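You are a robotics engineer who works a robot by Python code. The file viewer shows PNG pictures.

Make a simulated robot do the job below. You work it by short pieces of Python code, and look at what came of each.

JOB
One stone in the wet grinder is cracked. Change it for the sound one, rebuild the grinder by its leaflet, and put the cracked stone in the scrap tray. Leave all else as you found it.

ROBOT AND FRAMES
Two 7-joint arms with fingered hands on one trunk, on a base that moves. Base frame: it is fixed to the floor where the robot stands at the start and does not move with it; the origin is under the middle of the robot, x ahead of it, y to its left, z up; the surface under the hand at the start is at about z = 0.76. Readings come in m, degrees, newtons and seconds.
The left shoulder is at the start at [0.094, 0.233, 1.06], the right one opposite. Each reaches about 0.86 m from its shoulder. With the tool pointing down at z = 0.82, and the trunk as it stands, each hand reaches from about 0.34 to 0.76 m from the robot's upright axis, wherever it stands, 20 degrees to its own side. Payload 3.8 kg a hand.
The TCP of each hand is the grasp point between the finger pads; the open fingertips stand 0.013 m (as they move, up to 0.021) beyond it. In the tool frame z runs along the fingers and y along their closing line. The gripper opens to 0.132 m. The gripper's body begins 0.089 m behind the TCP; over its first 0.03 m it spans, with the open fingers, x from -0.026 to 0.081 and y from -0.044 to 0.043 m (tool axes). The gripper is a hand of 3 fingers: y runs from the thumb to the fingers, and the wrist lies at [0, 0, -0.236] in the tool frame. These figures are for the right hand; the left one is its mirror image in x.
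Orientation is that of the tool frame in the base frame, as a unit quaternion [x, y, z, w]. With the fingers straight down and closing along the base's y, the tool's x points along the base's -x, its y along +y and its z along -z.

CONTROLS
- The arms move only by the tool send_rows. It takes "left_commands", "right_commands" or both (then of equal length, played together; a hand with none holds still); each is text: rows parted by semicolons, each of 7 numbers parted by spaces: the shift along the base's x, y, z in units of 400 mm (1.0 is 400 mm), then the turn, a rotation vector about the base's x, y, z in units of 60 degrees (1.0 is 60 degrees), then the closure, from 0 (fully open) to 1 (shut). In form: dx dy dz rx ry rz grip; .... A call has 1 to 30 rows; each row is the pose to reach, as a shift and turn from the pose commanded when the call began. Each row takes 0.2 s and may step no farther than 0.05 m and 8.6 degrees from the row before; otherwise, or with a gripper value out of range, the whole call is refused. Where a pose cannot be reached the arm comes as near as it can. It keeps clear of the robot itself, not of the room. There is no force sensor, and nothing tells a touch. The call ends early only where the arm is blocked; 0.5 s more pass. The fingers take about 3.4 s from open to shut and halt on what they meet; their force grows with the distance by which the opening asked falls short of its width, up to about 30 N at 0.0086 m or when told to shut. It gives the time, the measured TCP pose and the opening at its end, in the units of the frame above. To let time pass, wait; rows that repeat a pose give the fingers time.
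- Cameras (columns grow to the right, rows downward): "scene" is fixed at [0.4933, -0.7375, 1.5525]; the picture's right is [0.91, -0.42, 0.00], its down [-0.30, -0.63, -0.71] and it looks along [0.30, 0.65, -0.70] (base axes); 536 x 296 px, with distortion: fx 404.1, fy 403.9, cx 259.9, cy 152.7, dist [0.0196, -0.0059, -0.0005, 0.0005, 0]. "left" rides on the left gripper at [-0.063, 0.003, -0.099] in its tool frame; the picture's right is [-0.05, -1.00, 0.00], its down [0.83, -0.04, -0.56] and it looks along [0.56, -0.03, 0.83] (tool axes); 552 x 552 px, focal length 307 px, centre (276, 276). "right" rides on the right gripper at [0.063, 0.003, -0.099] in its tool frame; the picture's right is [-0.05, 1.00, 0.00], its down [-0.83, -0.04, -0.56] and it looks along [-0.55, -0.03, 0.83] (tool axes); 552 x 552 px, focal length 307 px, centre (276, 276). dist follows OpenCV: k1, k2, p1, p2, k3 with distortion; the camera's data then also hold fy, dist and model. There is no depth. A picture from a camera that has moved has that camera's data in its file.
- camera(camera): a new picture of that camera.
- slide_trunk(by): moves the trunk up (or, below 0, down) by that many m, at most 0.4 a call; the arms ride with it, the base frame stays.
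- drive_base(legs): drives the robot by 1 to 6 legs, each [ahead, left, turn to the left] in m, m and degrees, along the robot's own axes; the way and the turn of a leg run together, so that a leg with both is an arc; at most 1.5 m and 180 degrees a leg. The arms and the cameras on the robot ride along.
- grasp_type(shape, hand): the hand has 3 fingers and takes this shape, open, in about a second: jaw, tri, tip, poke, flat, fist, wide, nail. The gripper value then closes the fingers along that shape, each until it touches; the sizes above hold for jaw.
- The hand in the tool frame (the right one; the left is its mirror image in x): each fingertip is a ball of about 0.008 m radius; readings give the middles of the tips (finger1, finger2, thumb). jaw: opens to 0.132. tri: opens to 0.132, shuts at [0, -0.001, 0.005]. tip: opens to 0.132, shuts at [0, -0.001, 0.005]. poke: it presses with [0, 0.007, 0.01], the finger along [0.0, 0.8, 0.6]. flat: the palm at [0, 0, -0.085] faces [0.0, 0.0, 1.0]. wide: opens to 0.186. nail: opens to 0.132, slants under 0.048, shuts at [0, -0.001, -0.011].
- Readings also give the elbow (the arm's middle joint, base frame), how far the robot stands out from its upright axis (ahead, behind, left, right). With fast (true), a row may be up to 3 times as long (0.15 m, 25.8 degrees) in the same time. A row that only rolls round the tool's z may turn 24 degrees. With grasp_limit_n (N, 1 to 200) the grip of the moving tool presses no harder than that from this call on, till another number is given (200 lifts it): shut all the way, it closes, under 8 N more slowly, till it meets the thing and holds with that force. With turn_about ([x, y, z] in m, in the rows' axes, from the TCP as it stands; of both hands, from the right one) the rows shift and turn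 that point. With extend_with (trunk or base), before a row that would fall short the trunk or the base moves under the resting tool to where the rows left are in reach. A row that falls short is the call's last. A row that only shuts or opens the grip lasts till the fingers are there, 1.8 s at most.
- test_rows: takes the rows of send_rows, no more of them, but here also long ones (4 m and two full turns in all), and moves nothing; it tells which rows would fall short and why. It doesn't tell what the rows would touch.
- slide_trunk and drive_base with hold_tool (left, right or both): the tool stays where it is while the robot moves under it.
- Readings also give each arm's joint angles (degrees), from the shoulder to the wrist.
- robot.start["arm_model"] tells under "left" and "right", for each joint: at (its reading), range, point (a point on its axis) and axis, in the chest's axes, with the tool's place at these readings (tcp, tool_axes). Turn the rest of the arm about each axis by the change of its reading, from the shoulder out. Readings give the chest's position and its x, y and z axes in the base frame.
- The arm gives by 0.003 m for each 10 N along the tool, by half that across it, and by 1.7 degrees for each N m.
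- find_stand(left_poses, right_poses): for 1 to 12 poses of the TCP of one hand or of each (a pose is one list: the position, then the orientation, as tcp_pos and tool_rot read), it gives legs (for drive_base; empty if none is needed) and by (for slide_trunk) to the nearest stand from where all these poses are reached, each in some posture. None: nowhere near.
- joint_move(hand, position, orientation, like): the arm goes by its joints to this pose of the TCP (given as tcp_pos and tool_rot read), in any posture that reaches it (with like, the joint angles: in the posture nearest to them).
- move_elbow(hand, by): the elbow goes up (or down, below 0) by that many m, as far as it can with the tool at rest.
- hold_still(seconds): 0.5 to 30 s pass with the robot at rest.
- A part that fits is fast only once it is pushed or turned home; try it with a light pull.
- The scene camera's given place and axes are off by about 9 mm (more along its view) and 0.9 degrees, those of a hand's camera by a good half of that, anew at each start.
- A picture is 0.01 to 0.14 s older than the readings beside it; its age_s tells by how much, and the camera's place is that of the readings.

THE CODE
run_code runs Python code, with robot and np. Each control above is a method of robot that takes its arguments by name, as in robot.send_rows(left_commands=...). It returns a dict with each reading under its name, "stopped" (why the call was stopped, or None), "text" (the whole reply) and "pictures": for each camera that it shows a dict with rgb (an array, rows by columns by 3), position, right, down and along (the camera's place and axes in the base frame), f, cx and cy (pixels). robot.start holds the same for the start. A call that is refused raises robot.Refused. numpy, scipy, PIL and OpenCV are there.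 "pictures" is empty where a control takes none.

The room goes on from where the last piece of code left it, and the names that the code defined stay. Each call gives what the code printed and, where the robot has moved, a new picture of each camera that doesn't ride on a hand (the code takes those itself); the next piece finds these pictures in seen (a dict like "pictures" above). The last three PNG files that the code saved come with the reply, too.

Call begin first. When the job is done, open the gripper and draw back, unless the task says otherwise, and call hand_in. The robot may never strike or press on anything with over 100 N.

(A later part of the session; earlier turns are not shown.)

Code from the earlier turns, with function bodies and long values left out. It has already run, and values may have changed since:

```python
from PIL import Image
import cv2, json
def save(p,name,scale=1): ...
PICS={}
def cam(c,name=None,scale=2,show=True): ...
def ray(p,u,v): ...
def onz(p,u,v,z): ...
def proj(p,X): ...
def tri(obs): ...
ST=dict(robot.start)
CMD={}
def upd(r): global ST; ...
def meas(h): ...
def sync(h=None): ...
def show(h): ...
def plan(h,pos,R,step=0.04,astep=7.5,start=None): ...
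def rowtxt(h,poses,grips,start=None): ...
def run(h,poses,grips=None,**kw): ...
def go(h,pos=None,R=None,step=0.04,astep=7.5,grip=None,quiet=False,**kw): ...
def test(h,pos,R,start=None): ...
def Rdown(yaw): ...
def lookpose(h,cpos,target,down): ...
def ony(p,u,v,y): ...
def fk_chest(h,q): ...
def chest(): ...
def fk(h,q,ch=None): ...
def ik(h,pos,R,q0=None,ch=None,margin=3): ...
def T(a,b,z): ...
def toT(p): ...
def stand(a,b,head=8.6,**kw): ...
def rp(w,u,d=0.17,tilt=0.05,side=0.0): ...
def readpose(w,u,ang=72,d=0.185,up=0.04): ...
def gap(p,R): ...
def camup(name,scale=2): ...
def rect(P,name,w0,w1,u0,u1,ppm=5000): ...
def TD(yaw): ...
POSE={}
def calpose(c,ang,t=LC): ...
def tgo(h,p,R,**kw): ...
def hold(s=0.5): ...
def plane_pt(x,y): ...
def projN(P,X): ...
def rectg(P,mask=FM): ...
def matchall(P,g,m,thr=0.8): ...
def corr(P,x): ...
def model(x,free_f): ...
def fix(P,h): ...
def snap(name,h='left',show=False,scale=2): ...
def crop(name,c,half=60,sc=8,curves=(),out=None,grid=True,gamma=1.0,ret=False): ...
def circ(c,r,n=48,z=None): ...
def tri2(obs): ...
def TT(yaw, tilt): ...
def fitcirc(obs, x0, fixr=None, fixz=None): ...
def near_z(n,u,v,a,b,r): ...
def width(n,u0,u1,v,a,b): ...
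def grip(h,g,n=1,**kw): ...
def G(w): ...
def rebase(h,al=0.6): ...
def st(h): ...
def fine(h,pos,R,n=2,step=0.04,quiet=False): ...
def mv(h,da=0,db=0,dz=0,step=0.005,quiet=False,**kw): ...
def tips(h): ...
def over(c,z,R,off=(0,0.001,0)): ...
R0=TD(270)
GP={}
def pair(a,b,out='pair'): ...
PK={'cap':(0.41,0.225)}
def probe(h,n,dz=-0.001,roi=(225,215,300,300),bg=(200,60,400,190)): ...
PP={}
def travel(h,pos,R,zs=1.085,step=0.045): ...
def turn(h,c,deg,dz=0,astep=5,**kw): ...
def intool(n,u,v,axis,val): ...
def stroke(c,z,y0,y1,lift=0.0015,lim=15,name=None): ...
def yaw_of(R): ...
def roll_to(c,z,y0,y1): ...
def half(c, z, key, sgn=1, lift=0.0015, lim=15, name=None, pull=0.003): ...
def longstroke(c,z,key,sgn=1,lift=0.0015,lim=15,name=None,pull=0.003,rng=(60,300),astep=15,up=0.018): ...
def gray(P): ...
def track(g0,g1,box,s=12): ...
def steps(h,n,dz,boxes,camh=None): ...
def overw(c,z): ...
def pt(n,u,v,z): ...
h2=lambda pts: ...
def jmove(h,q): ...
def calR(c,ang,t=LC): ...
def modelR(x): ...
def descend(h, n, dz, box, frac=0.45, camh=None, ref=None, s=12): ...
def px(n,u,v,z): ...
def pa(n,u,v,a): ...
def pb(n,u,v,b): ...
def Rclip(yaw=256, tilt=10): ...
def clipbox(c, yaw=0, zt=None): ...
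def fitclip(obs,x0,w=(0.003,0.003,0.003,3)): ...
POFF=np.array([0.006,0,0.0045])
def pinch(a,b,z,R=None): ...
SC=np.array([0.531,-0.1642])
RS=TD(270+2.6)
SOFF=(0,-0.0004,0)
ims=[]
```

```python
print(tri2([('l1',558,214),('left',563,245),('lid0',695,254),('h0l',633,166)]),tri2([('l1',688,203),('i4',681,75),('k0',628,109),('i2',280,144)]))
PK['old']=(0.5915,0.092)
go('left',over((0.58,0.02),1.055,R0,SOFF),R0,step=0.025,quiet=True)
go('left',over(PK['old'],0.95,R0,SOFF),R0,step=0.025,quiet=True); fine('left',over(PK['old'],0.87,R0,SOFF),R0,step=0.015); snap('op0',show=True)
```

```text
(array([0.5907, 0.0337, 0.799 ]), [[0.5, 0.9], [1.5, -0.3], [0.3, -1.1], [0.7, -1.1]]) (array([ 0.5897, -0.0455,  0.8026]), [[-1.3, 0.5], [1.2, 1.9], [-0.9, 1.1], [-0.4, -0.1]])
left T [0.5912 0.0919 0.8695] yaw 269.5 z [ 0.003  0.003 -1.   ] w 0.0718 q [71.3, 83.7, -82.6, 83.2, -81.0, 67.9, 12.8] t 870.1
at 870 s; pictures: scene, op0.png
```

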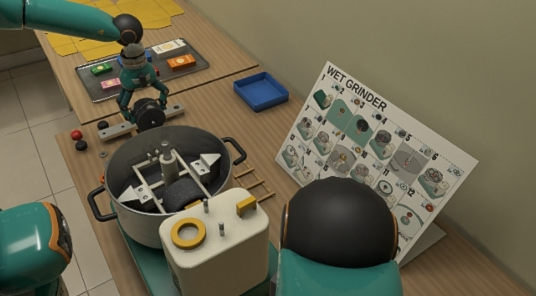

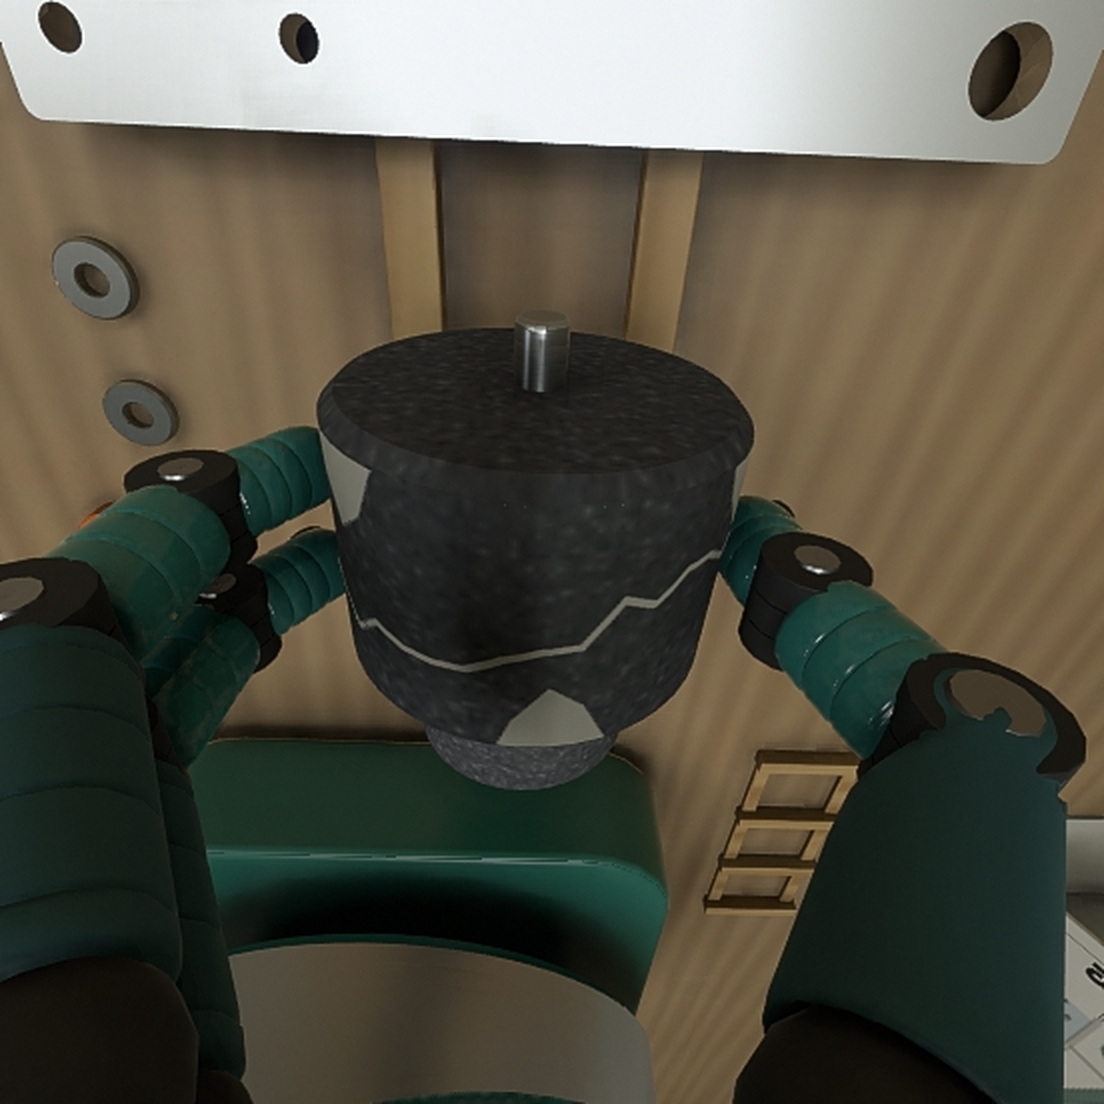

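```python
print(pt('op0',434,150,0.772),pt('op0',647,152,0.772),pt('op0',543,392,0.8635))
fine('left',over(PK['old'],0.82,R0,SOFF),R0,step=0.008)
print(descend('left',9,-0.0015,(355,380,420,460),frac=0.4))
```

```text
[0.5622 0.1536 0.772 ] [0.6202 0.1555 0.772 ] [0.5938 0.12   0.8635]
left T [0.5916 0.0897 0.8186] yaw 270.0 z [-0.    -0.003 -1.   ] w 0.0717 q [66.9, 79.7, -83.5, 79.9, -82.5, 62.8, 13.0] t 873.1
cmd 0.8185 meas 0.8193 w 0.0717 [-0.01  1.17  0.99]
cmd 0.8170 meas 0.8170 w 0.0717 [0.07 1.01 0.99]
cmd 0.8155 meas 0.8146 w 0.0717 [0.04 2.75 0.95]
cmd 0.8140 meas 0.8136 w 0.0717 [-0.08  0.97  0.99]
cmd 0.8125 meas 0.8129 w 0.0717 [0.57 1.64 0.95]
cmd 0.8110 meas 0.8128 w 0.0717 [0.01 0.15 1.  ]
cmd 0.8095 meas 0.8125 w 0.0716 [0.07 0.32 0.99]
True
at 877 s; pictures: scene
```

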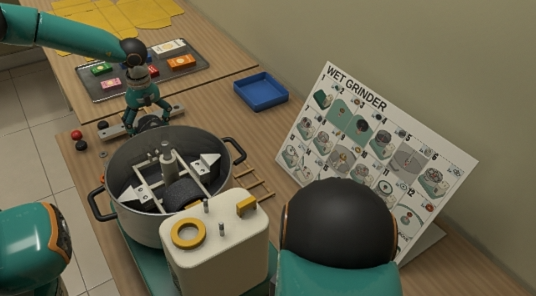

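```python
mv('left',dz=0.0012,quiet=True)
print(grip('left',G(0.10),2)); hold(); st('left'); snap('op1'); PP['old']=(CMD['left'],meas('left')); rebase('left',0.8)
mv('left',dz=0.07,step=0.012)
NS=np.array([0.5903,-0.006]); RN=TD(269.5)
go('left',over(NS,0.885,RN,SOFF),RN,step=0.025,quiet=True); fine('left',over(NS,0.8128,RN,SOFF),RN,step=0.01); hold(); snap('ns0')
Image.fromarray(np.hstack([crop(n,(264,260),125,2,gamma=0.6,ret=True) for n in ('st2','op1','ns0')])).save('pair.png')
```

```text
(0.1021, array([[-0.0123,  0.0591,  0.0062],
       [ 0.0112,  0.0587,  0.007 ],
       [-0.0006, -0.0609,  0.0039]]))
left T [0.5916 0.0902 0.8111] yaw 270.0 z [-0.007 -0.001 -1.   ] w 0.1021 q [66.2, 78.4, -83.5, 78.3, -82.2, 62.8, 12.3] t 879.5
left T [0.5909 0.091  0.8807] yaw 270.1 z [-0.009 -0.002 -1.   ] w 0.1021 q [73.7, 84.8, -83.1, 83.8, -79.9, 69.7, 13.1] t 881.2
left T [ 0.5889 -0.0061  0.8137] yaw 269.6 z [ 0.001 -0.007 -1.   ] w 0.1021 q [71.5, 75.8, -86.1, 92.0, -88.8, 62.6, 30.6] t 885.0
at 886 s; pictures: scene, pair.png
```

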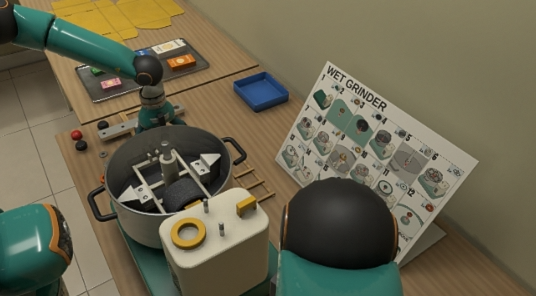

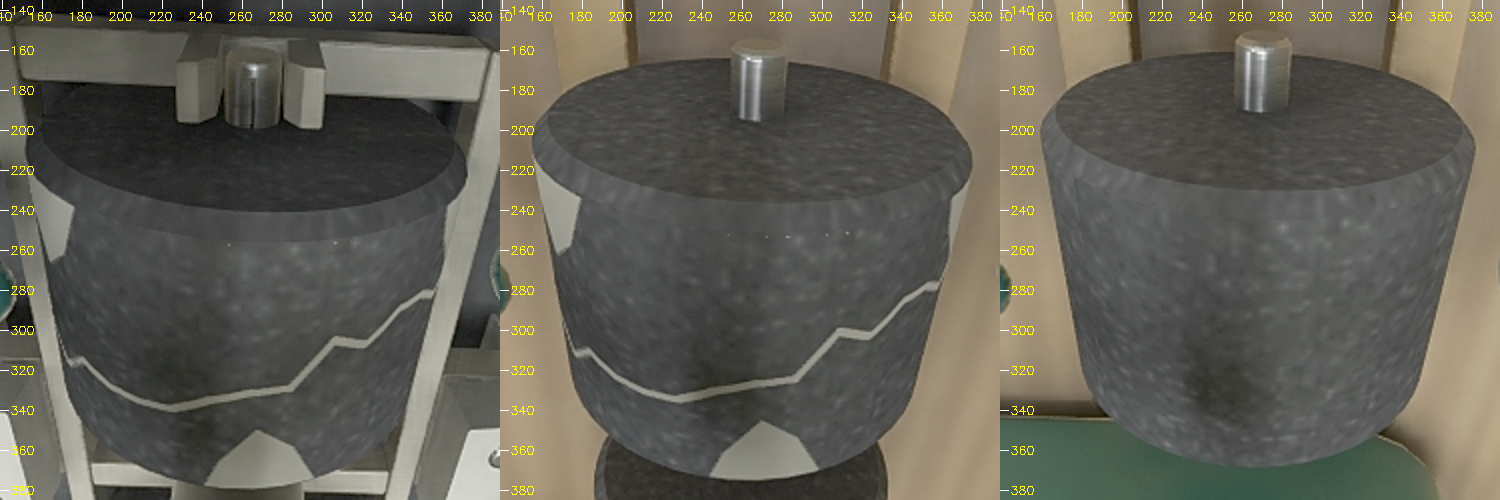

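```python
mv('left',db=0.0013,dz=-0.001,quiet=True)
grip('left',G(0.09),1)
print(grip('left',1.0,3,grasp_limit_n=28)); st('left'); snap('ns1')
mv('left',dz=0.02,step=0.003); snap('ns2'); print(ST['left_fingertips'])
Image.fromarray(np.hstack([crop(n,(264,260),125,2,gamma=0.6,ret=True) for n in ('st7','ns1','ns2')])).save('pair.png')
```

```text
(0.0717, array([[-0.0118,  0.0446,  0.0049],
       [ 0.0125,  0.0441,  0.0048],
       [-0.0001, -0.045 ,  0.0046]]))
left T [ 0.5894 -0.0038  0.8126] yaw 269.6 z [ 0.001 -0.007 -1.   ] w 0.0717 q [71.3, 75.8, -86.1, 91.6, -88.7, 62.6, 30.1] t 889.2
left T [ 0.5889 -0.0041  0.8323] yaw 269.6 z [ 0.001 -0.007 -1.   ] w 0.0716 q [72.7, 77.4, -85.2, 93.3, -87.9, 64.6, 30.4] t 891.1
[[-0.0124, 0.0431, 0.0059], [0.012, 0.0431, 0.0056], [-0.0001, -0.045, 0.0046]]
at 891 s; pictures: scene, pair.png
```

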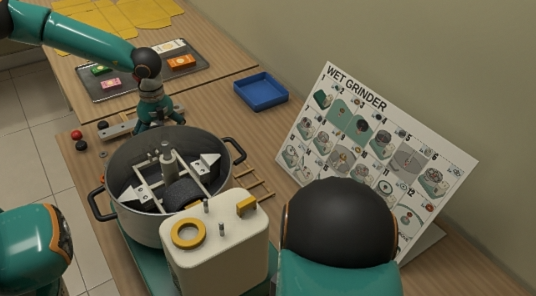

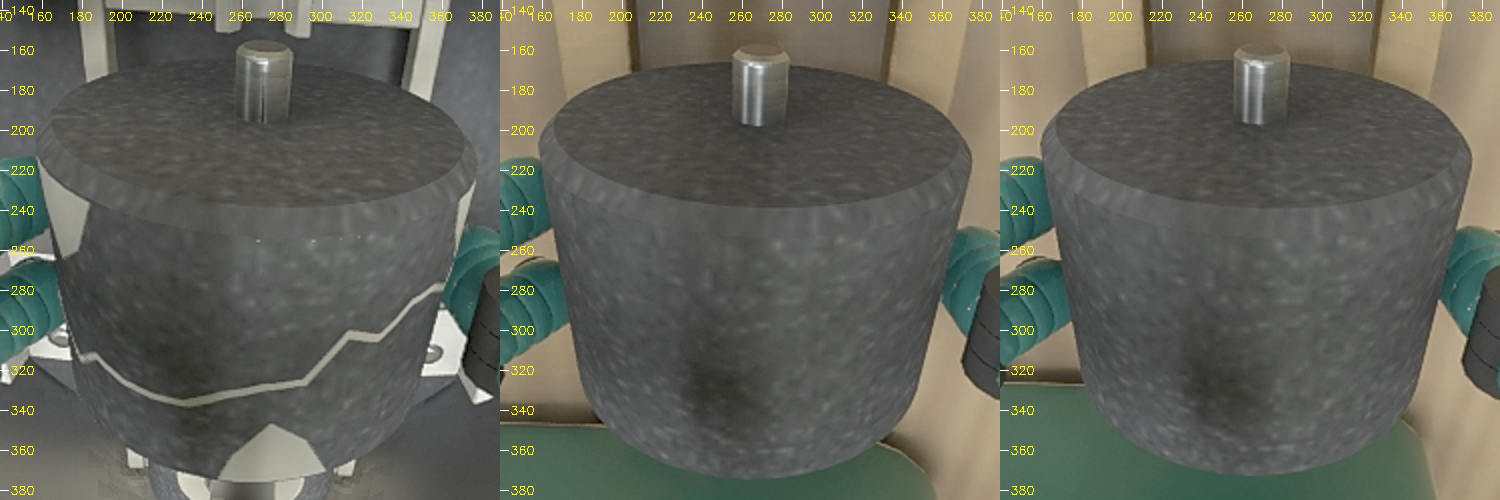

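```python
def relerr(refn,curn,boxes,z,s=20):
    # shift (table frame) the hand must make so that the tracked spots (at height z) stand as in the reference picture
    h=POSE[refn][0]; Pr=PICS[refn]; g0=gray(Pr); g1=gray(PICS[curn]); A=[];B=[]
    dz=POSE[curn][1][2]-POSE[refn][1][2]
    for b in boxes:
        t=track(g0,g1,b,s); c=np.array([(b[0]+b[2]-1)/2,(b[1]+b[3]-1)/2])
        zz=z if np.isscalar(z) else z[len(A)]
        A.append(toT(onz(Pr,*c,zz))[:2]); B.append(toT(onz(Pr,*(c+t[:2]),zz-dz))[:2]); print('  box',t,(B[-1]-A[-1])*1000)
    A=np.array(A);B=np.array(B); d=(B-A).mean(0); yaw=0
    if len(A)>1:
        a=A-A.mean(0); b=B-B.mean(0); yaw=np.degrees(np.arctan2((a[:,0]*b[:,1]-a[:,1]*b[:,0]).sum(),(a*b).sum()))
    print('shift mm',d*1000,'yaw',round(yaw,2),'dz',round(dz*1000,1)); return d,yaw
mv('left',dz=0.22,step=0.025)
go('left',POSE['st8'][1],RS,step=0.025,quiet=True); fine('left',POSE['st8'][1],RS)
p7=POSE['st7'][1]
fine('left',p7+T(0,0.003,0.02),RS,step=0.008); fine('left',p7,RS,step=0.004); hold(); snap('ns3')
relerr('st7','ns3',[(170,110,205,145),(240,118,302,152),(335,120,370,155)],0.91)
pair(crop('st7',(264,190),125,3,gamma=0.6,ret=True),crop('ns3',(264,190),125,3,gamma=0.6,ret=True))
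```

```text
left T [ 0.5877 -0.0044  1.0527] yaw 269.6 z [ 0.001 -0.007 -1.   ] w 0.0711 q [92.2, 87.1, -75.7, 95.8, -75.5, 91.2, 28.5] t 893.8
left T [ 0.5304 -0.1605  1.0527] yaw 272.4 z [-0.006 -0.003 -1.   ] w 0.071 q [97.9, 77.8, -74.1, 116.8, -73.4, 89.7, 62.7] t 896.7
left T [ 0.5302 -0.163   1.0079] yaw 272.8 z [ 0.001  0.001 -1.   ] w 0.071 q [94.0, 76.7, -77.1, 119.1, -78.7, 84.5, 64.7] t 899.1
left T [ 0.5308 -0.1659  0.9876] yaw 272.4 z [ 0.004 -0.004 -1.   ] w 0.071 q [91.8, 75.6, -77.9, 119.4, -81.4, 82.4, 65.1] t 901.6
  box [-2.15 -1.6   0.98] [-0.8561  0.8231]
  box [-1.34 -2.04  0.97] [-0.8016  1.0836]
  box [-0.75 -2.17  0.99] [-0.878   1.1562]
shift mm [-0.8452  1.021 ] yaw 0.22 dz -0.9
at 902 s; pictures: scene, pair.png
```

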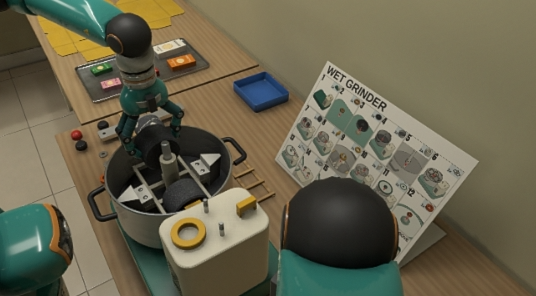

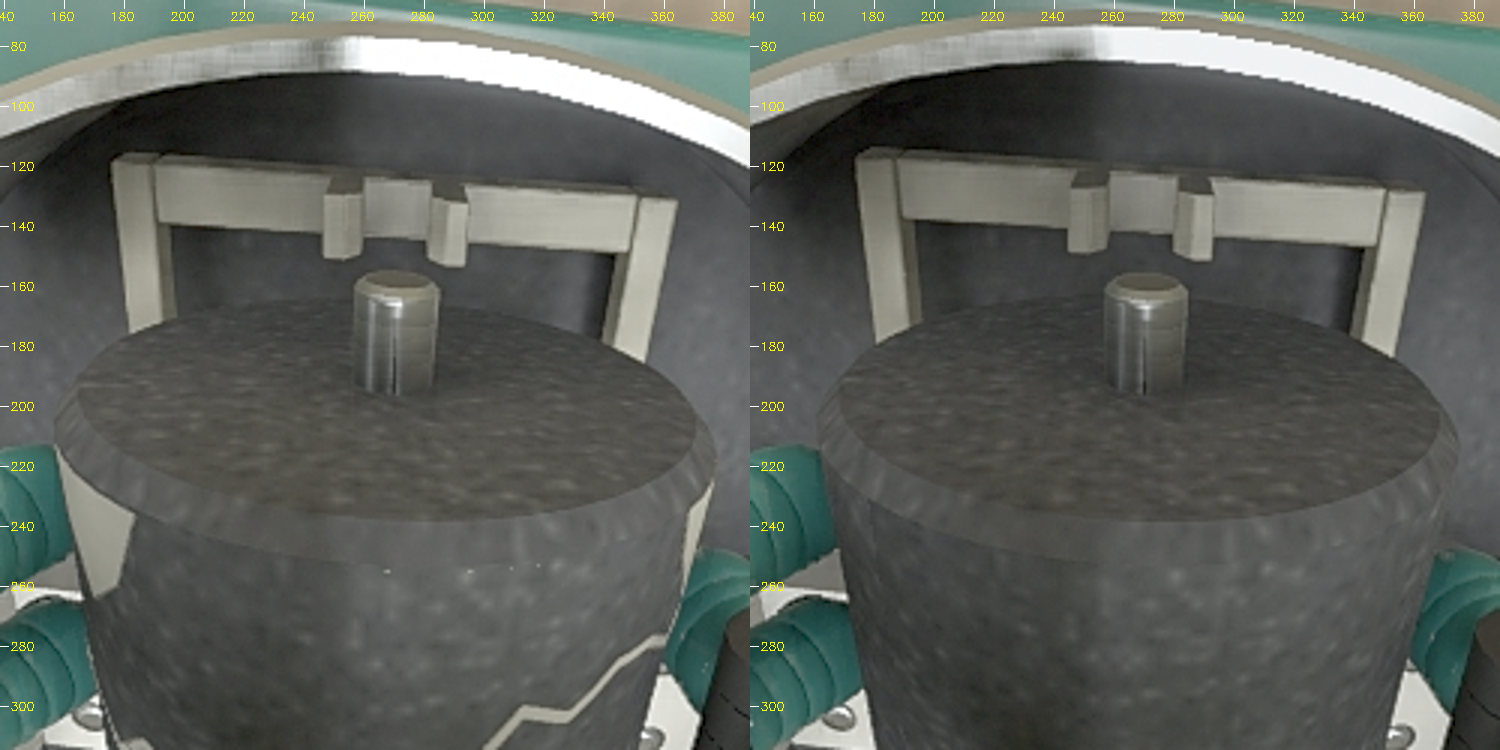

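```python
mv('left',da=-0.0007,db=0.0009,quiet=True)
mv('left',dz=POSE['st6'][1][2]-CMD['left'][0][2],step=0.002); hold(); snap('ns4')
d,y=relerr('st6','ns4',[(160,118,200,155),(345,130,385,165)],0.908)
mv('left',da=d[0]*0.8,db=d[1]*0.8,quiet=True)
mv('left',dz=POSE['st5'][1][2]+0.002-CMD['left'][0][2],step=0.002); hold(); snap('ns5')
d,y=relerr('st5','ns5',[(145,122,190,160),(355,138,395,175)],0.908)
pair(crop('st5',(264,190),125,3,gamma=0.6,ret=True),crop('ns5',(264,190),125,3,gamma=0.6,ret=True))
```

```text
left T [ 0.5295 -0.1658  0.9621] yaw 272.4 z [ 0.004 -0.004 -1.   ] w 0.071 q [89.0, 74.8, -79.1, 119.9, -84.7, 80.0, 65.8] t 905.7
  box [0.3  0.28 0.97] [ 0.1839 -0.0697]
  box [ 2.14 -0.24  0.99] [0.9371 0.2406]
shift mm [0.5605 0.0854] yaw 0.18 dz -0.2
left T [ 0.5303 -0.1651  0.9446] yaw 272.4 z [ 0.004 -0.004 -1.   ] w 0.071 q [87.8, 74.0, -81.0, 119.5, -86.7, 77.8, 65.9] t 909.9
  box [-0.11  1.8   0.98] [-0.8827 -1.2709]
  box [-3.17  0.78  0.99] [-0.4538 -0.9547]
shift mm [-0.6683 -1.1128] yaw 0.2 dz 2.5
at 910 s; pictures: scene, pair.png
```

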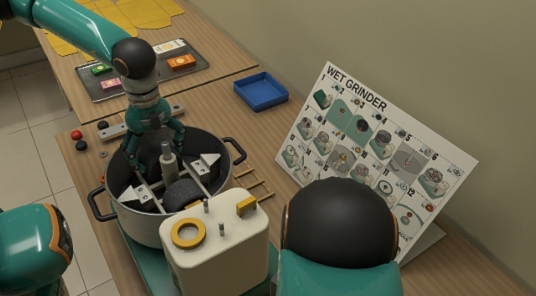

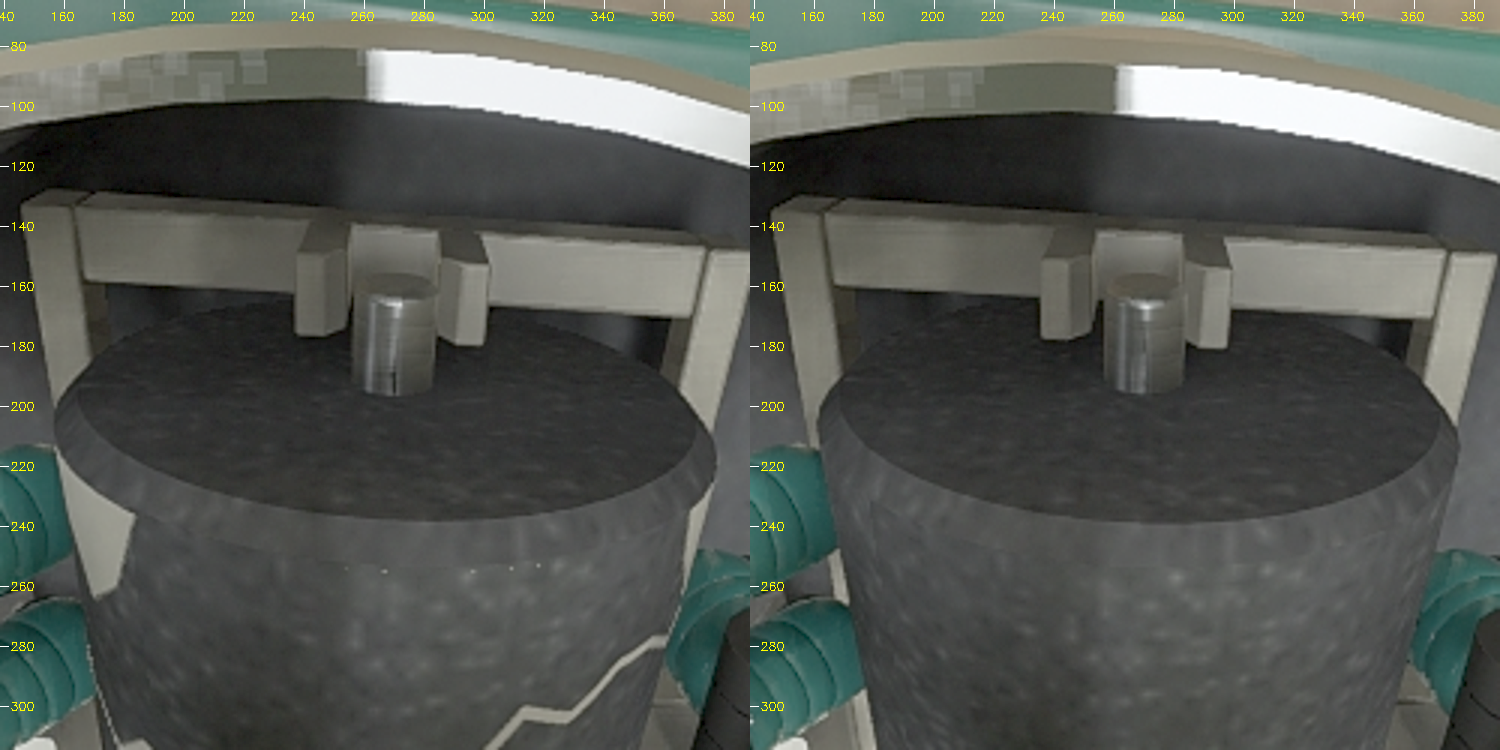

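```python
mv('left',da=-0.0005,db=-0.0005,quiet=True)
mv('left',dz=-0.008,step=0.0015); snap('ns6'); mv('left',dz=-0.007,step=0.0015); snap('ns7')
print(descend('left',8,-0.0015,(225,500,300,545),frac=0.3)); snap('ns8')
Image.fromarray(np.hstack([crop(n,(264,200),125,2,gamma=0.6,ret=True) for n in ('ns6','ns8','st3')])).save('pair.png')
```

```text
left T [ 0.5312 -0.1634  0.9349] yaw 272.4 z [ 0.004 -0.004 -1.   ] w 0.0712 q [86.9, 73.6, -81.4, 119.5, -87.8, 77.1, 66.1] t 912.4
left T [ 0.5303 -0.1652  0.9298] yaw 272.4 z [ 0.004 -0.004 -1.   ] w 0.0712 q [86.2, 73.3, -81.7, 119.4, -88.6, 76.6, 66.3] t 914.0
cmd 0.9278 meas 0.9286 w 0.0712 [-0.35  1.63  0.97]
cmd 0.9263 meas 0.9283 w 0.0712 [0.55 2.64 0.94]
cmd 0.9248 meas 0.9280 w 0.0712 [0.07 0.68 0.97]
Traceback (most recent call last):
  File "code110", line 4, in <module>
    print(descend('left',8,-0.0015,(225,500,300,545),frac=0.3)); snap('ns8')
          ~~~~~~~^^^^^^^^^^^^^^^^^^^^^^^^^^^^^^^^^^^^^^^^^^^^^
  File "code79", line 6, in descend
    mv(h,dz=dz,quiet=True); g1=gray(snap('pr',camh)); t=track(g,g1,box,s); g=g1
                                                        ~~~~~^^^^^^^^^^^^
  File "code48", line 7, in track
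    da=(c[b,a-1]-c[b,a+1])/(2*(c[b,a-1]-2*c[b,a]+c[b,a+1])); db=(c[b-1,a]-c[b+1,a])/(2*(c[b-1,a]-2*c[b,a]+c[b+1,a]))
                                                                          ~^^^^^^^
IndexError: index 14 is out of bounds for axis 0 with size 14
at 916 s; pictures: scene
```

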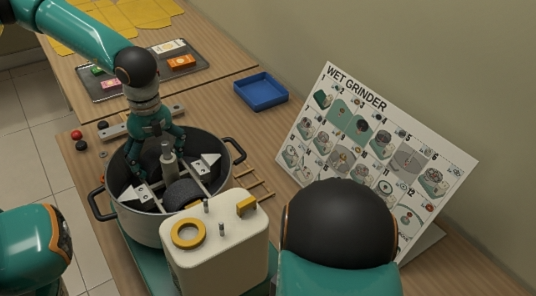

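```python
st('left'); print(CMD['left'][0]); snap('ns8',show=True)
pair(crop('st3',(264,190),125,3,gamma=0.6,ret=True),crop('ns8',(264,190),125,3,gamma=0.6,ret=True)); snap('ns8r','right')
```

```text
left T [ 0.5305 -0.1635  0.9274] yaw 272.4 z [ 0.01  -0.005 -1.   ] w 0.0711 q [85.9, 73.2, -81.7, 119.3, -88.9, 76.3, 66.2] t 915.7
[ 0.548  -0.0834  0.9233]
at 916 s; pictures: ns8.png, pair.png
```

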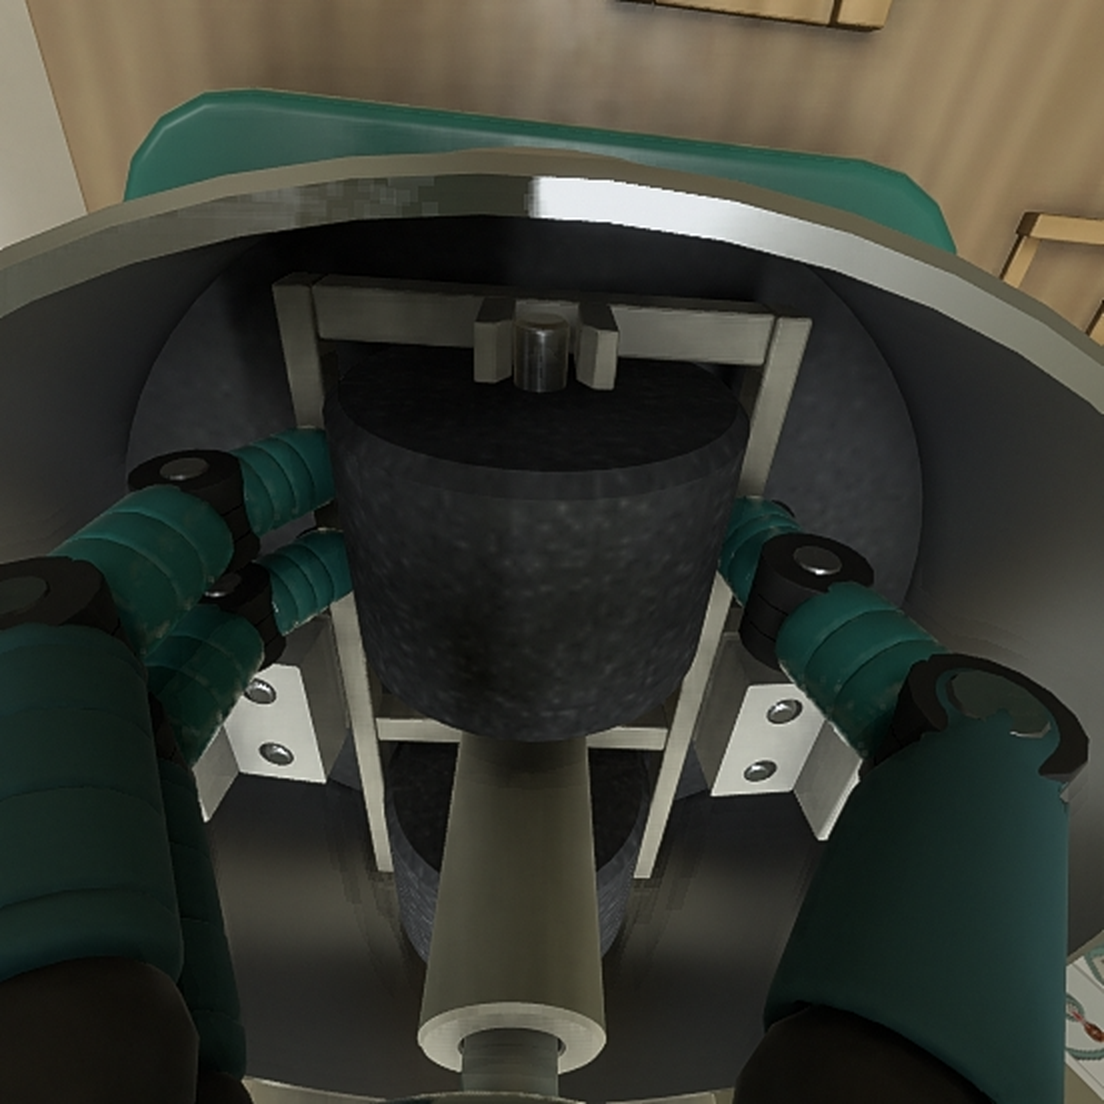

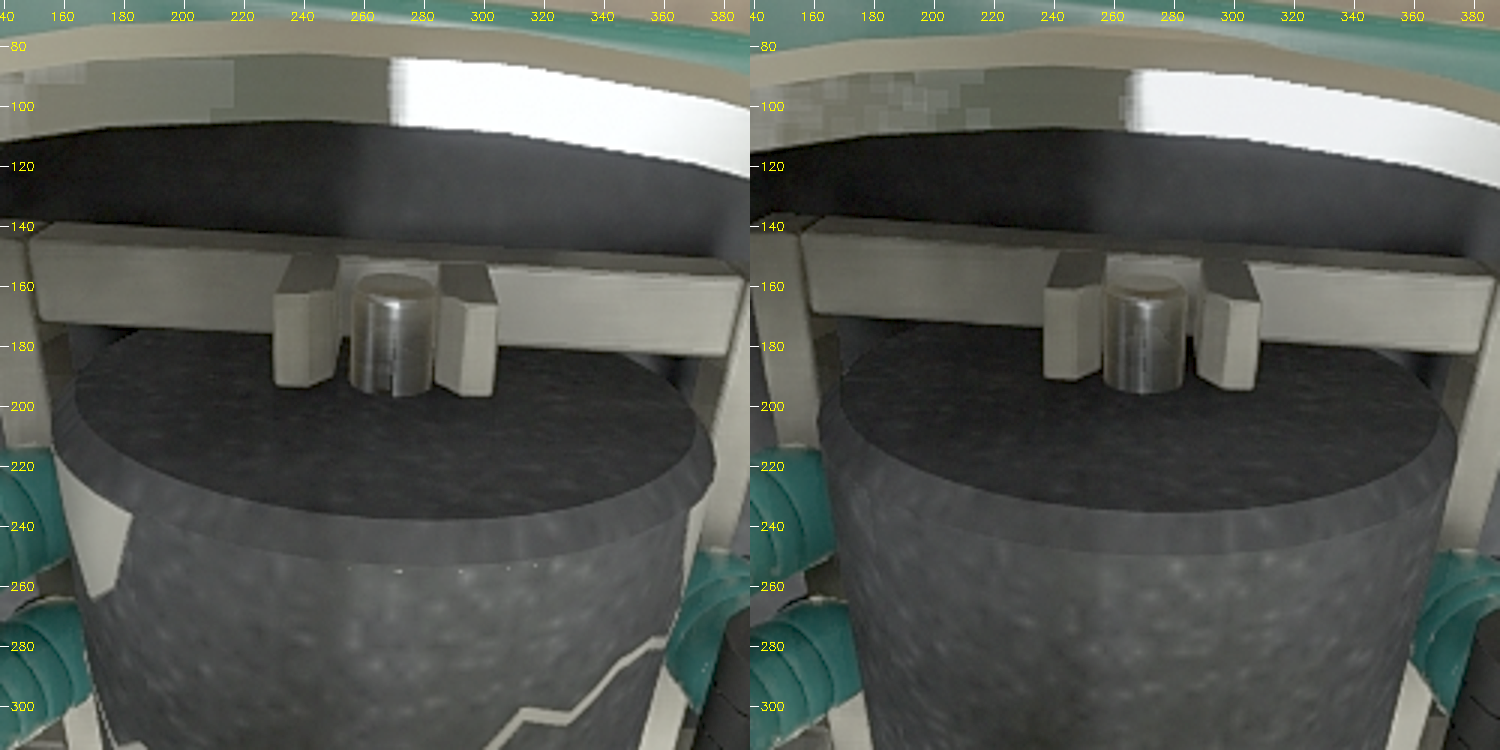

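```python
mv('left',dz=0.002,quiet=True)
print(grip('left',G(0.098),2)); hold(); st('left'); snap('ns9'); rebase('left',0.8)
mv('left',dz=0.06,step=0.008); mv('left',dz=0.07,step=0.02); grip('left',0,1)
go('left',T(0.55,-0.18,1.065),TD(260),quiet=True)
go('left',T(0.60,-0.21,1.06),POSE['i6'][2],quiet=True); fine('left',POSE['i6'][1],POSE['i6'][2]); hold(); snap('ns10')
pair(crop('i6',(230,250),125,3,gamma=0.7,ret=True),crop('ns10',(230,250),125,3,gamma=0.7,ret=True))
```

```text
(0.1001, array([[-0.0134,  0.057 ,  0.0065],
       [ 0.0117,  0.0571,  0.0056],
       [ 0.0006, -0.0593,  0.0044]]))
left T [ 0.5299 -0.1646  0.9258] yaw 272.4 z [ 0.008 -0.003 -1.   ] w 0.1001 q [85.7, 73.1, -81.8, 119.3, -89.1, 76.3, 66.3] t 918.1
left T [ 0.5311 -0.1638  0.9839] yaw 272.4 z [ 0.008 -0.003 -1.   ] w 0.1001 q [92.0, 75.7, -79.0, 119.5, -81.7, 81.5, 65.0] t 920.9
left T [ 0.5292 -0.1647  1.0559] yaw 272.4 z [ 0.007 -0.002 -1.   ] w 0.1001 q [98.2, 77.5, -74.2, 117.3, -73.7, 89.2, 63.5] t 922.0
left T [ 0.5977 -0.2096  0.9999] yaw 189.9 z [-0.169 -0.028 -0.985] w 0.1321 q [90.7, 57.6, -71.9, 91.2, -75.5, 95.0, -27.1] t 928.6
at 929 s; pictures: scene, pair.png
```

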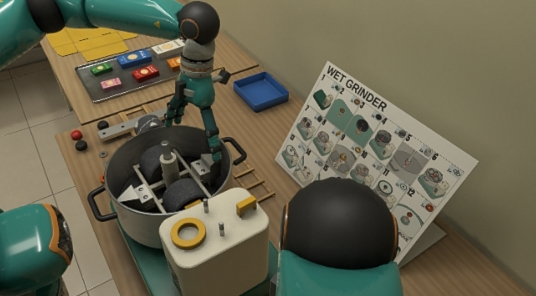

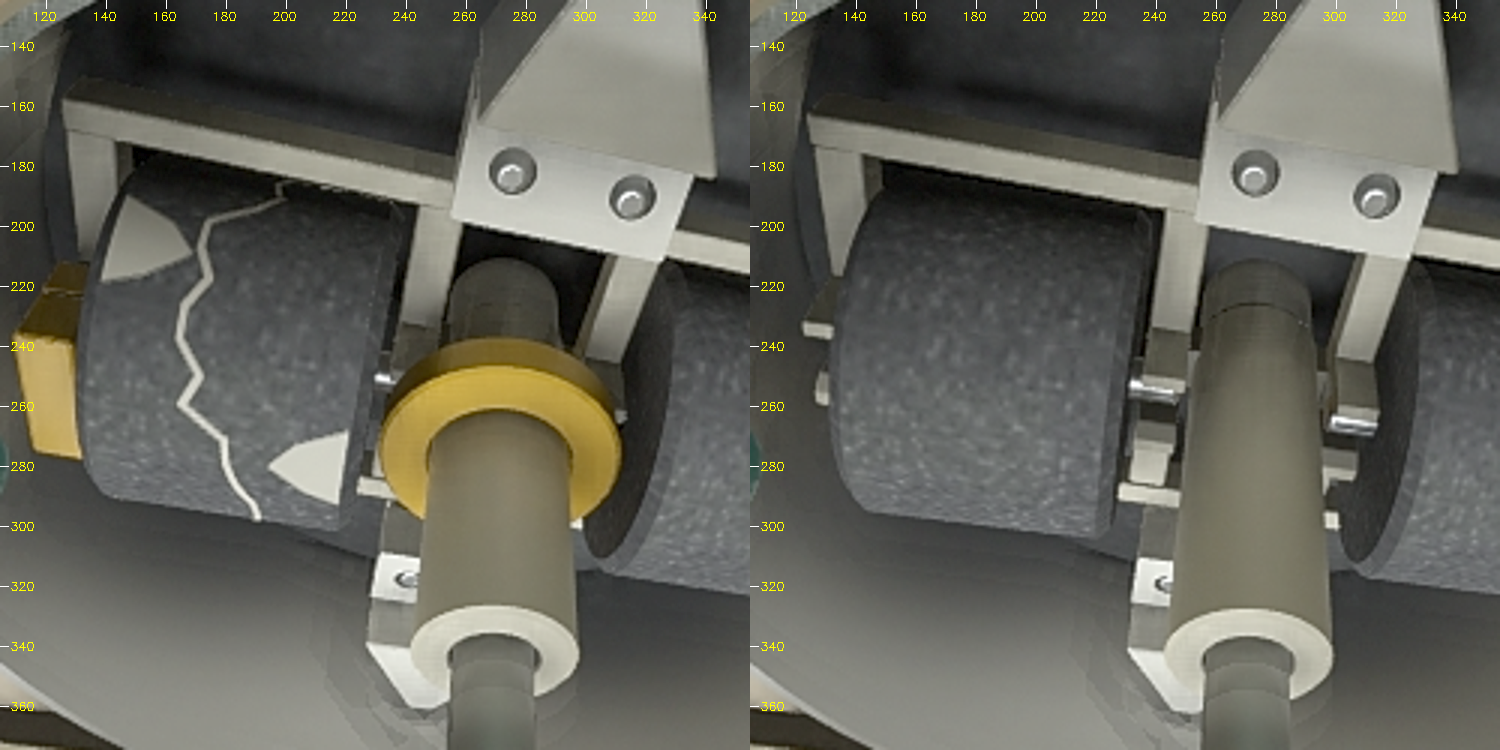

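```python
print(list(PICS.keys()))
for k in PP: 
    try: print('PP',k,np.round(toT(PP[k][0][0]),4),np.round(toT(PP[k][1][0]),4))
    except Exception as e: print(k,PP[k])
for k in GP: 
    try: print('GP',k,np.round(toT(GP[k][0][0]),4),np.round(toT(GP[k][1][0]),4))
    except Exception as e: print(k,GP[k])
```

```text
['scene', 'left', 'right', 'l1', 'r1', 'l2', 'l3', 'r3', 'lf1', 'lf2', 'lf3', 'lf4', 's1', 's2', 's3', 'c0', 'c1', 'c2', 'd0', 'd1', 'd2', 'v1', 'v2', 'g_jaw', 'g_tri', 'g_tip', 'g_nail', 'a1', 'a2', 'a3', 'a4', 't1', 't2', 'pr', 't3', 't4', 't5', 't6', 'b1', 'b2', 'b3', 'b4', 'b5', 'b6', 'u0', 'u1', 'u2', 'v3', 'w0', 'w1', 'u0s', 'u1s', 'u2s', 'x1', 'x2', 'x3', 'x4', 'x5', 'y0', 'u3s', 'u3', 'u4s', 'u4', 'v4', 'v5', 'n0', 'n1', 'n2', 'n3', 'n4', 'n5', 'n6', 'n7', 'n8', 'n9', 'bar0', 'bar1', 'bar2', 'bar3', 'bar4', 'bar5', 'bar6', 'bp0', 'bp1', 'sp0', 'sp1', 'sp2', 'sp3', 'sp4', 'sp5', 'lid0', 'e0', 'e2', 'e3', 'e4', 'rp0', 'ld0', 'ld1', 'ld2', 'ld2l', 'ld3', 'ld4', 'ld5', 'ld6', 'ld7l', 'lp0', 'lp1', 'i1', 'i2', 'i3', 'i4', 'i5', 'i6', 'r0', 'r2', 'r4', 'r5', 'r6', 'rp1', 'rp2', 'c1x', 'c2x', 'h0', 'h0l', 'h1', 'h1l', 'h2', 'h2l', 'k0', 'k1', 'k2', 'k3', 'k4', 'k5', 'k6', 'k7', 'k8', 'k9', 'h3l', 'h3', 'h4', 'h4l', 'h5', 'cp0', 'cp1', 'cp2', 'cp3', 'cp4', 'st0', 'st1', 'st2', 'st3', 'st4', 'st5', 'st6', 'st7', 'st8', 'op0', 'op1', 'ns0', 'ns1', 'ns2', 'ns3', 'ns4', 'ns5', 'ns6', 'ns7', 'ns8', 'ns8r', 'ns9', 'ns10']
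PP cap [0.411  0.225  0.7745] [0.4113 0.2255 0.7745]
PP k1 [0.491  0.225  0.7738] [0.4905 0.2258 0.7718]
PP k2 [0.411 0.17  0.775] [0.4114 0.1693 0.7745]
PP w2 [0.4503 0.115  0.758 ] [0.4516 0.1133 0.7572]
PP w1 [0.4503 0.07   0.758 ] [0.4521 0.0701 0.758 ]
PP bar [0.592  0.1749 0.7835] [0.5914 0.1741 0.7844]
PP sp [0.431 0.015 0.774] [0.4301 0.0146 0.7749]
PP lid [ 0.53   -0.665   0.7868] [ 0.5288 -0.6638  0.7856]
PP ring [ 0.4875 -0.423   1.0173] [ 0.4872 -0.4231  1.0173]
PP clip [ 0.5904 -0.4235  1.0264] [ 0.5918 -0.4229  1.0269]
PP old [0.5911 0.092  0.8107] [0.5916 0.0902 0.8111]
GP cap [ 0.5346 -0.226   1.0305] [ 0.5344 -0.2257  1.0308]
GP k1 [ 0.534  -0.3958  1.0345] [ 0.534  -0.3952  1.0344]
GP bar [ 0.532  -0.337   1.0155] [ 0.5327 -0.337   1.016 ]
GP sp [ 0.5347 -0.2256  1.003 ] [ 0.5349 -0.2268  1.0032]
GP lid [ 0.5339 -0.2259  0.9875] [ 0.5337 -0.2261  0.9887]
GP ring [ 0.5351 -0.2253  0.9397] [ 0.5344 -0.227   0.9396]
GP hold [ 0.5352 -0.2258  0.98  ] [ 0.5357 -0.2268  0.9802]
GP clip [ 0.5326 -0.1199  0.9989] [ 0.5335 -0.1202  0.9987]
GP stone [ 0.5306 -0.165   0.923 ] [ 0.5284 -0.1636  0.9236]
at 929 s; pictures: none, as the robot has not moved
```

```python
def sheet(names,out,cols=3,sc=1):
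    ims=[]
    for n in names:
        a=np.ascontiguousarray(np.array(PICS[n]['rgb']))
        if sc!=1: a=cv2.resize(a,None,fx=sc,fy=sc,interpolation=cv2.INTER_CUBIC)
        cv2.putText(a,n,(5,20),0,0.7,(255,255,0),2); ims.append(a)
    while len(ims)%cols: ims.append(np.zeros_like(ims[0]))
    Image.fromarray(np.vstack([np.hstack(ims[i:i+cols]) for i in range(0,len(ims),cols)])).save(out+'.png')
sheet(['k0','k2','k3','k7','k8','k9'],'A')
sheet(['cp0','cp2','cp3','cp4','h0','h1'],'B')
sheet(['ns10','h0l','h1l','h2l','h3l','h4l'],'C')
for n in ['k0','k1','k2','k3','k4','k5','k6','k7','k8','k9','cp0','cp1','cp2','cp3','cp4','h0','h1','h2','h3','h4','h5','h0l','h1l','h2l','h3l','h4l','ns10']:
    h,p,R=POSE[n]; M=R.as_matrix(); x=toT(M[:,0]); print(n,h,np.round(toT(p),4),'yaw %.1f'%(np.degrees(np.arctan2(x[1],x[0]))%360),np.round(toT(M[:,2]),3))
print(POFF)
st('left'); st('right')
```

```text
k0 left [ 0.5378 -0.0713  1.0402] yaw 255.4 [-0.005 -0.173 -0.985]
k1 left [ 0.5367 -0.1168  1.0304] yaw 256.0 [-0.002 -0.172 -0.985]
k2 left [ 0.5339 -0.1202  0.9993] yaw 256.5 [ 0.001 -0.175 -0.985]
k3 left [ 0.5335 -0.1202  0.9987] yaw 256.5 [ 0.001 -0.175 -0.985]
k4 left [ 0.5316 -0.1193  1.0035] yaw 256.5 [-0.002 -0.172 -0.985]
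k5 left [ 0.5328 -0.1214  1.0005] yaw 256.5 [-0.002 -0.175 -0.985]
k6 left [ 0.5311 -0.1207  1.0006] yaw 256.5 [-0.002 -0.175 -0.985]
k7 left [ 0.5332 -0.1211  1.0103] yaw 256.5 [ 0.001 -0.175 -0.985]
k8 left [ 0.5322 -0.1199  1.0166] yaw 256.5 [ 0.001 -0.175 -0.985]
k9 left [ 0.5328 -0.119   1.0363] yaw 256.5 [ 0.001 -0.175 -0.985]
cp0 left [ 0.5848 -0.4127  1.0624] yaw 256.4 [-0.    -0.171 -0.985]
cp1 left [ 0.5903 -0.4249  1.0276] yaw 256.4 [ 0.002 -0.174 -0.985]
cp2 left [ 0.5918 -0.4229  1.027 ] yaw 256.3 [ 0.001 -0.172 -0.985]
cp3 left [ 0.5918 -0.4229  1.0269] yaw 256.3 [ 0.001 -0.172 -0.985]
cp4 left [ 0.592  -0.4246  1.0658] yaw 256.3 [ 0.001 -0.172 -0.985]
h0 right [ 0.5371 -0.2245  0.9808] yaw 270.2 [-0.005  0.003 -1.   ]
h1 right [ 0.5357 -0.2268  0.9802] yaw 270.3 [-0.004  0.005 -1.   ]
h2 right [ 0.5352 -0.2262  1.0422] yaw 270.3 [-0.004  0.002 -1.   ]
h3 right [ 0.5344 -0.2256  0.9967] yaw 270.3 [-0.006  0.    -1.   ]
h4 right [ 0.5339 -0.2267  0.9817] yaw 270.2 [-0.007  0.005 -1.   ]
h5 right [ 0.5342 -0.2265  0.9791] yaw 270.3 [-0.003  0.003 -1.   ]
h0l left [ 0.5361 -0.0097  1.0709] yaw 255.5 [-0.003  0.005 -1.   ]
h1l left [ 0.5361 -0.0097  1.0709] yaw 255.5 [-0.003  0.005 -1.   ]
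h2l left [ 0.5361 -0.0113  1.07  ] yaw 255.6 [-0.005  0.004 -1.   ]
h3l left [ 0.5316 -0.08    1.046 ] yaw 256.5 [ 0.001 -0.175 -0.985]
h4l left [ 0.5312 -0.0802  1.0458] yaw 256.5 [ 0.001 -0.175 -0.985]
ns10 left [ 0.5977 -0.2094  0.9997] yaw 190.0 [-0.175 -0.03  -0.984]
[0.006  0.     0.0045]
left T [ 0.5977 -0.2094  0.9997] yaw 190.0 z [-0.175 -0.03  -0.984] w 0.1321 q [90.7, 57.6, -71.9, 91.1, -75.5, 95.0, -27.1] t 929.1
right T [ 0.5003 -0.6998  1.0973] yaw 289.6 z [ 0.002 -0.001 -1.   ] w 0.056 q [106.9, 92.3, -80.3, 119.7, -67.1, 92.1, 31.0] t 929.1
at 929 s; pictures: A.png, B.png, C.png
```

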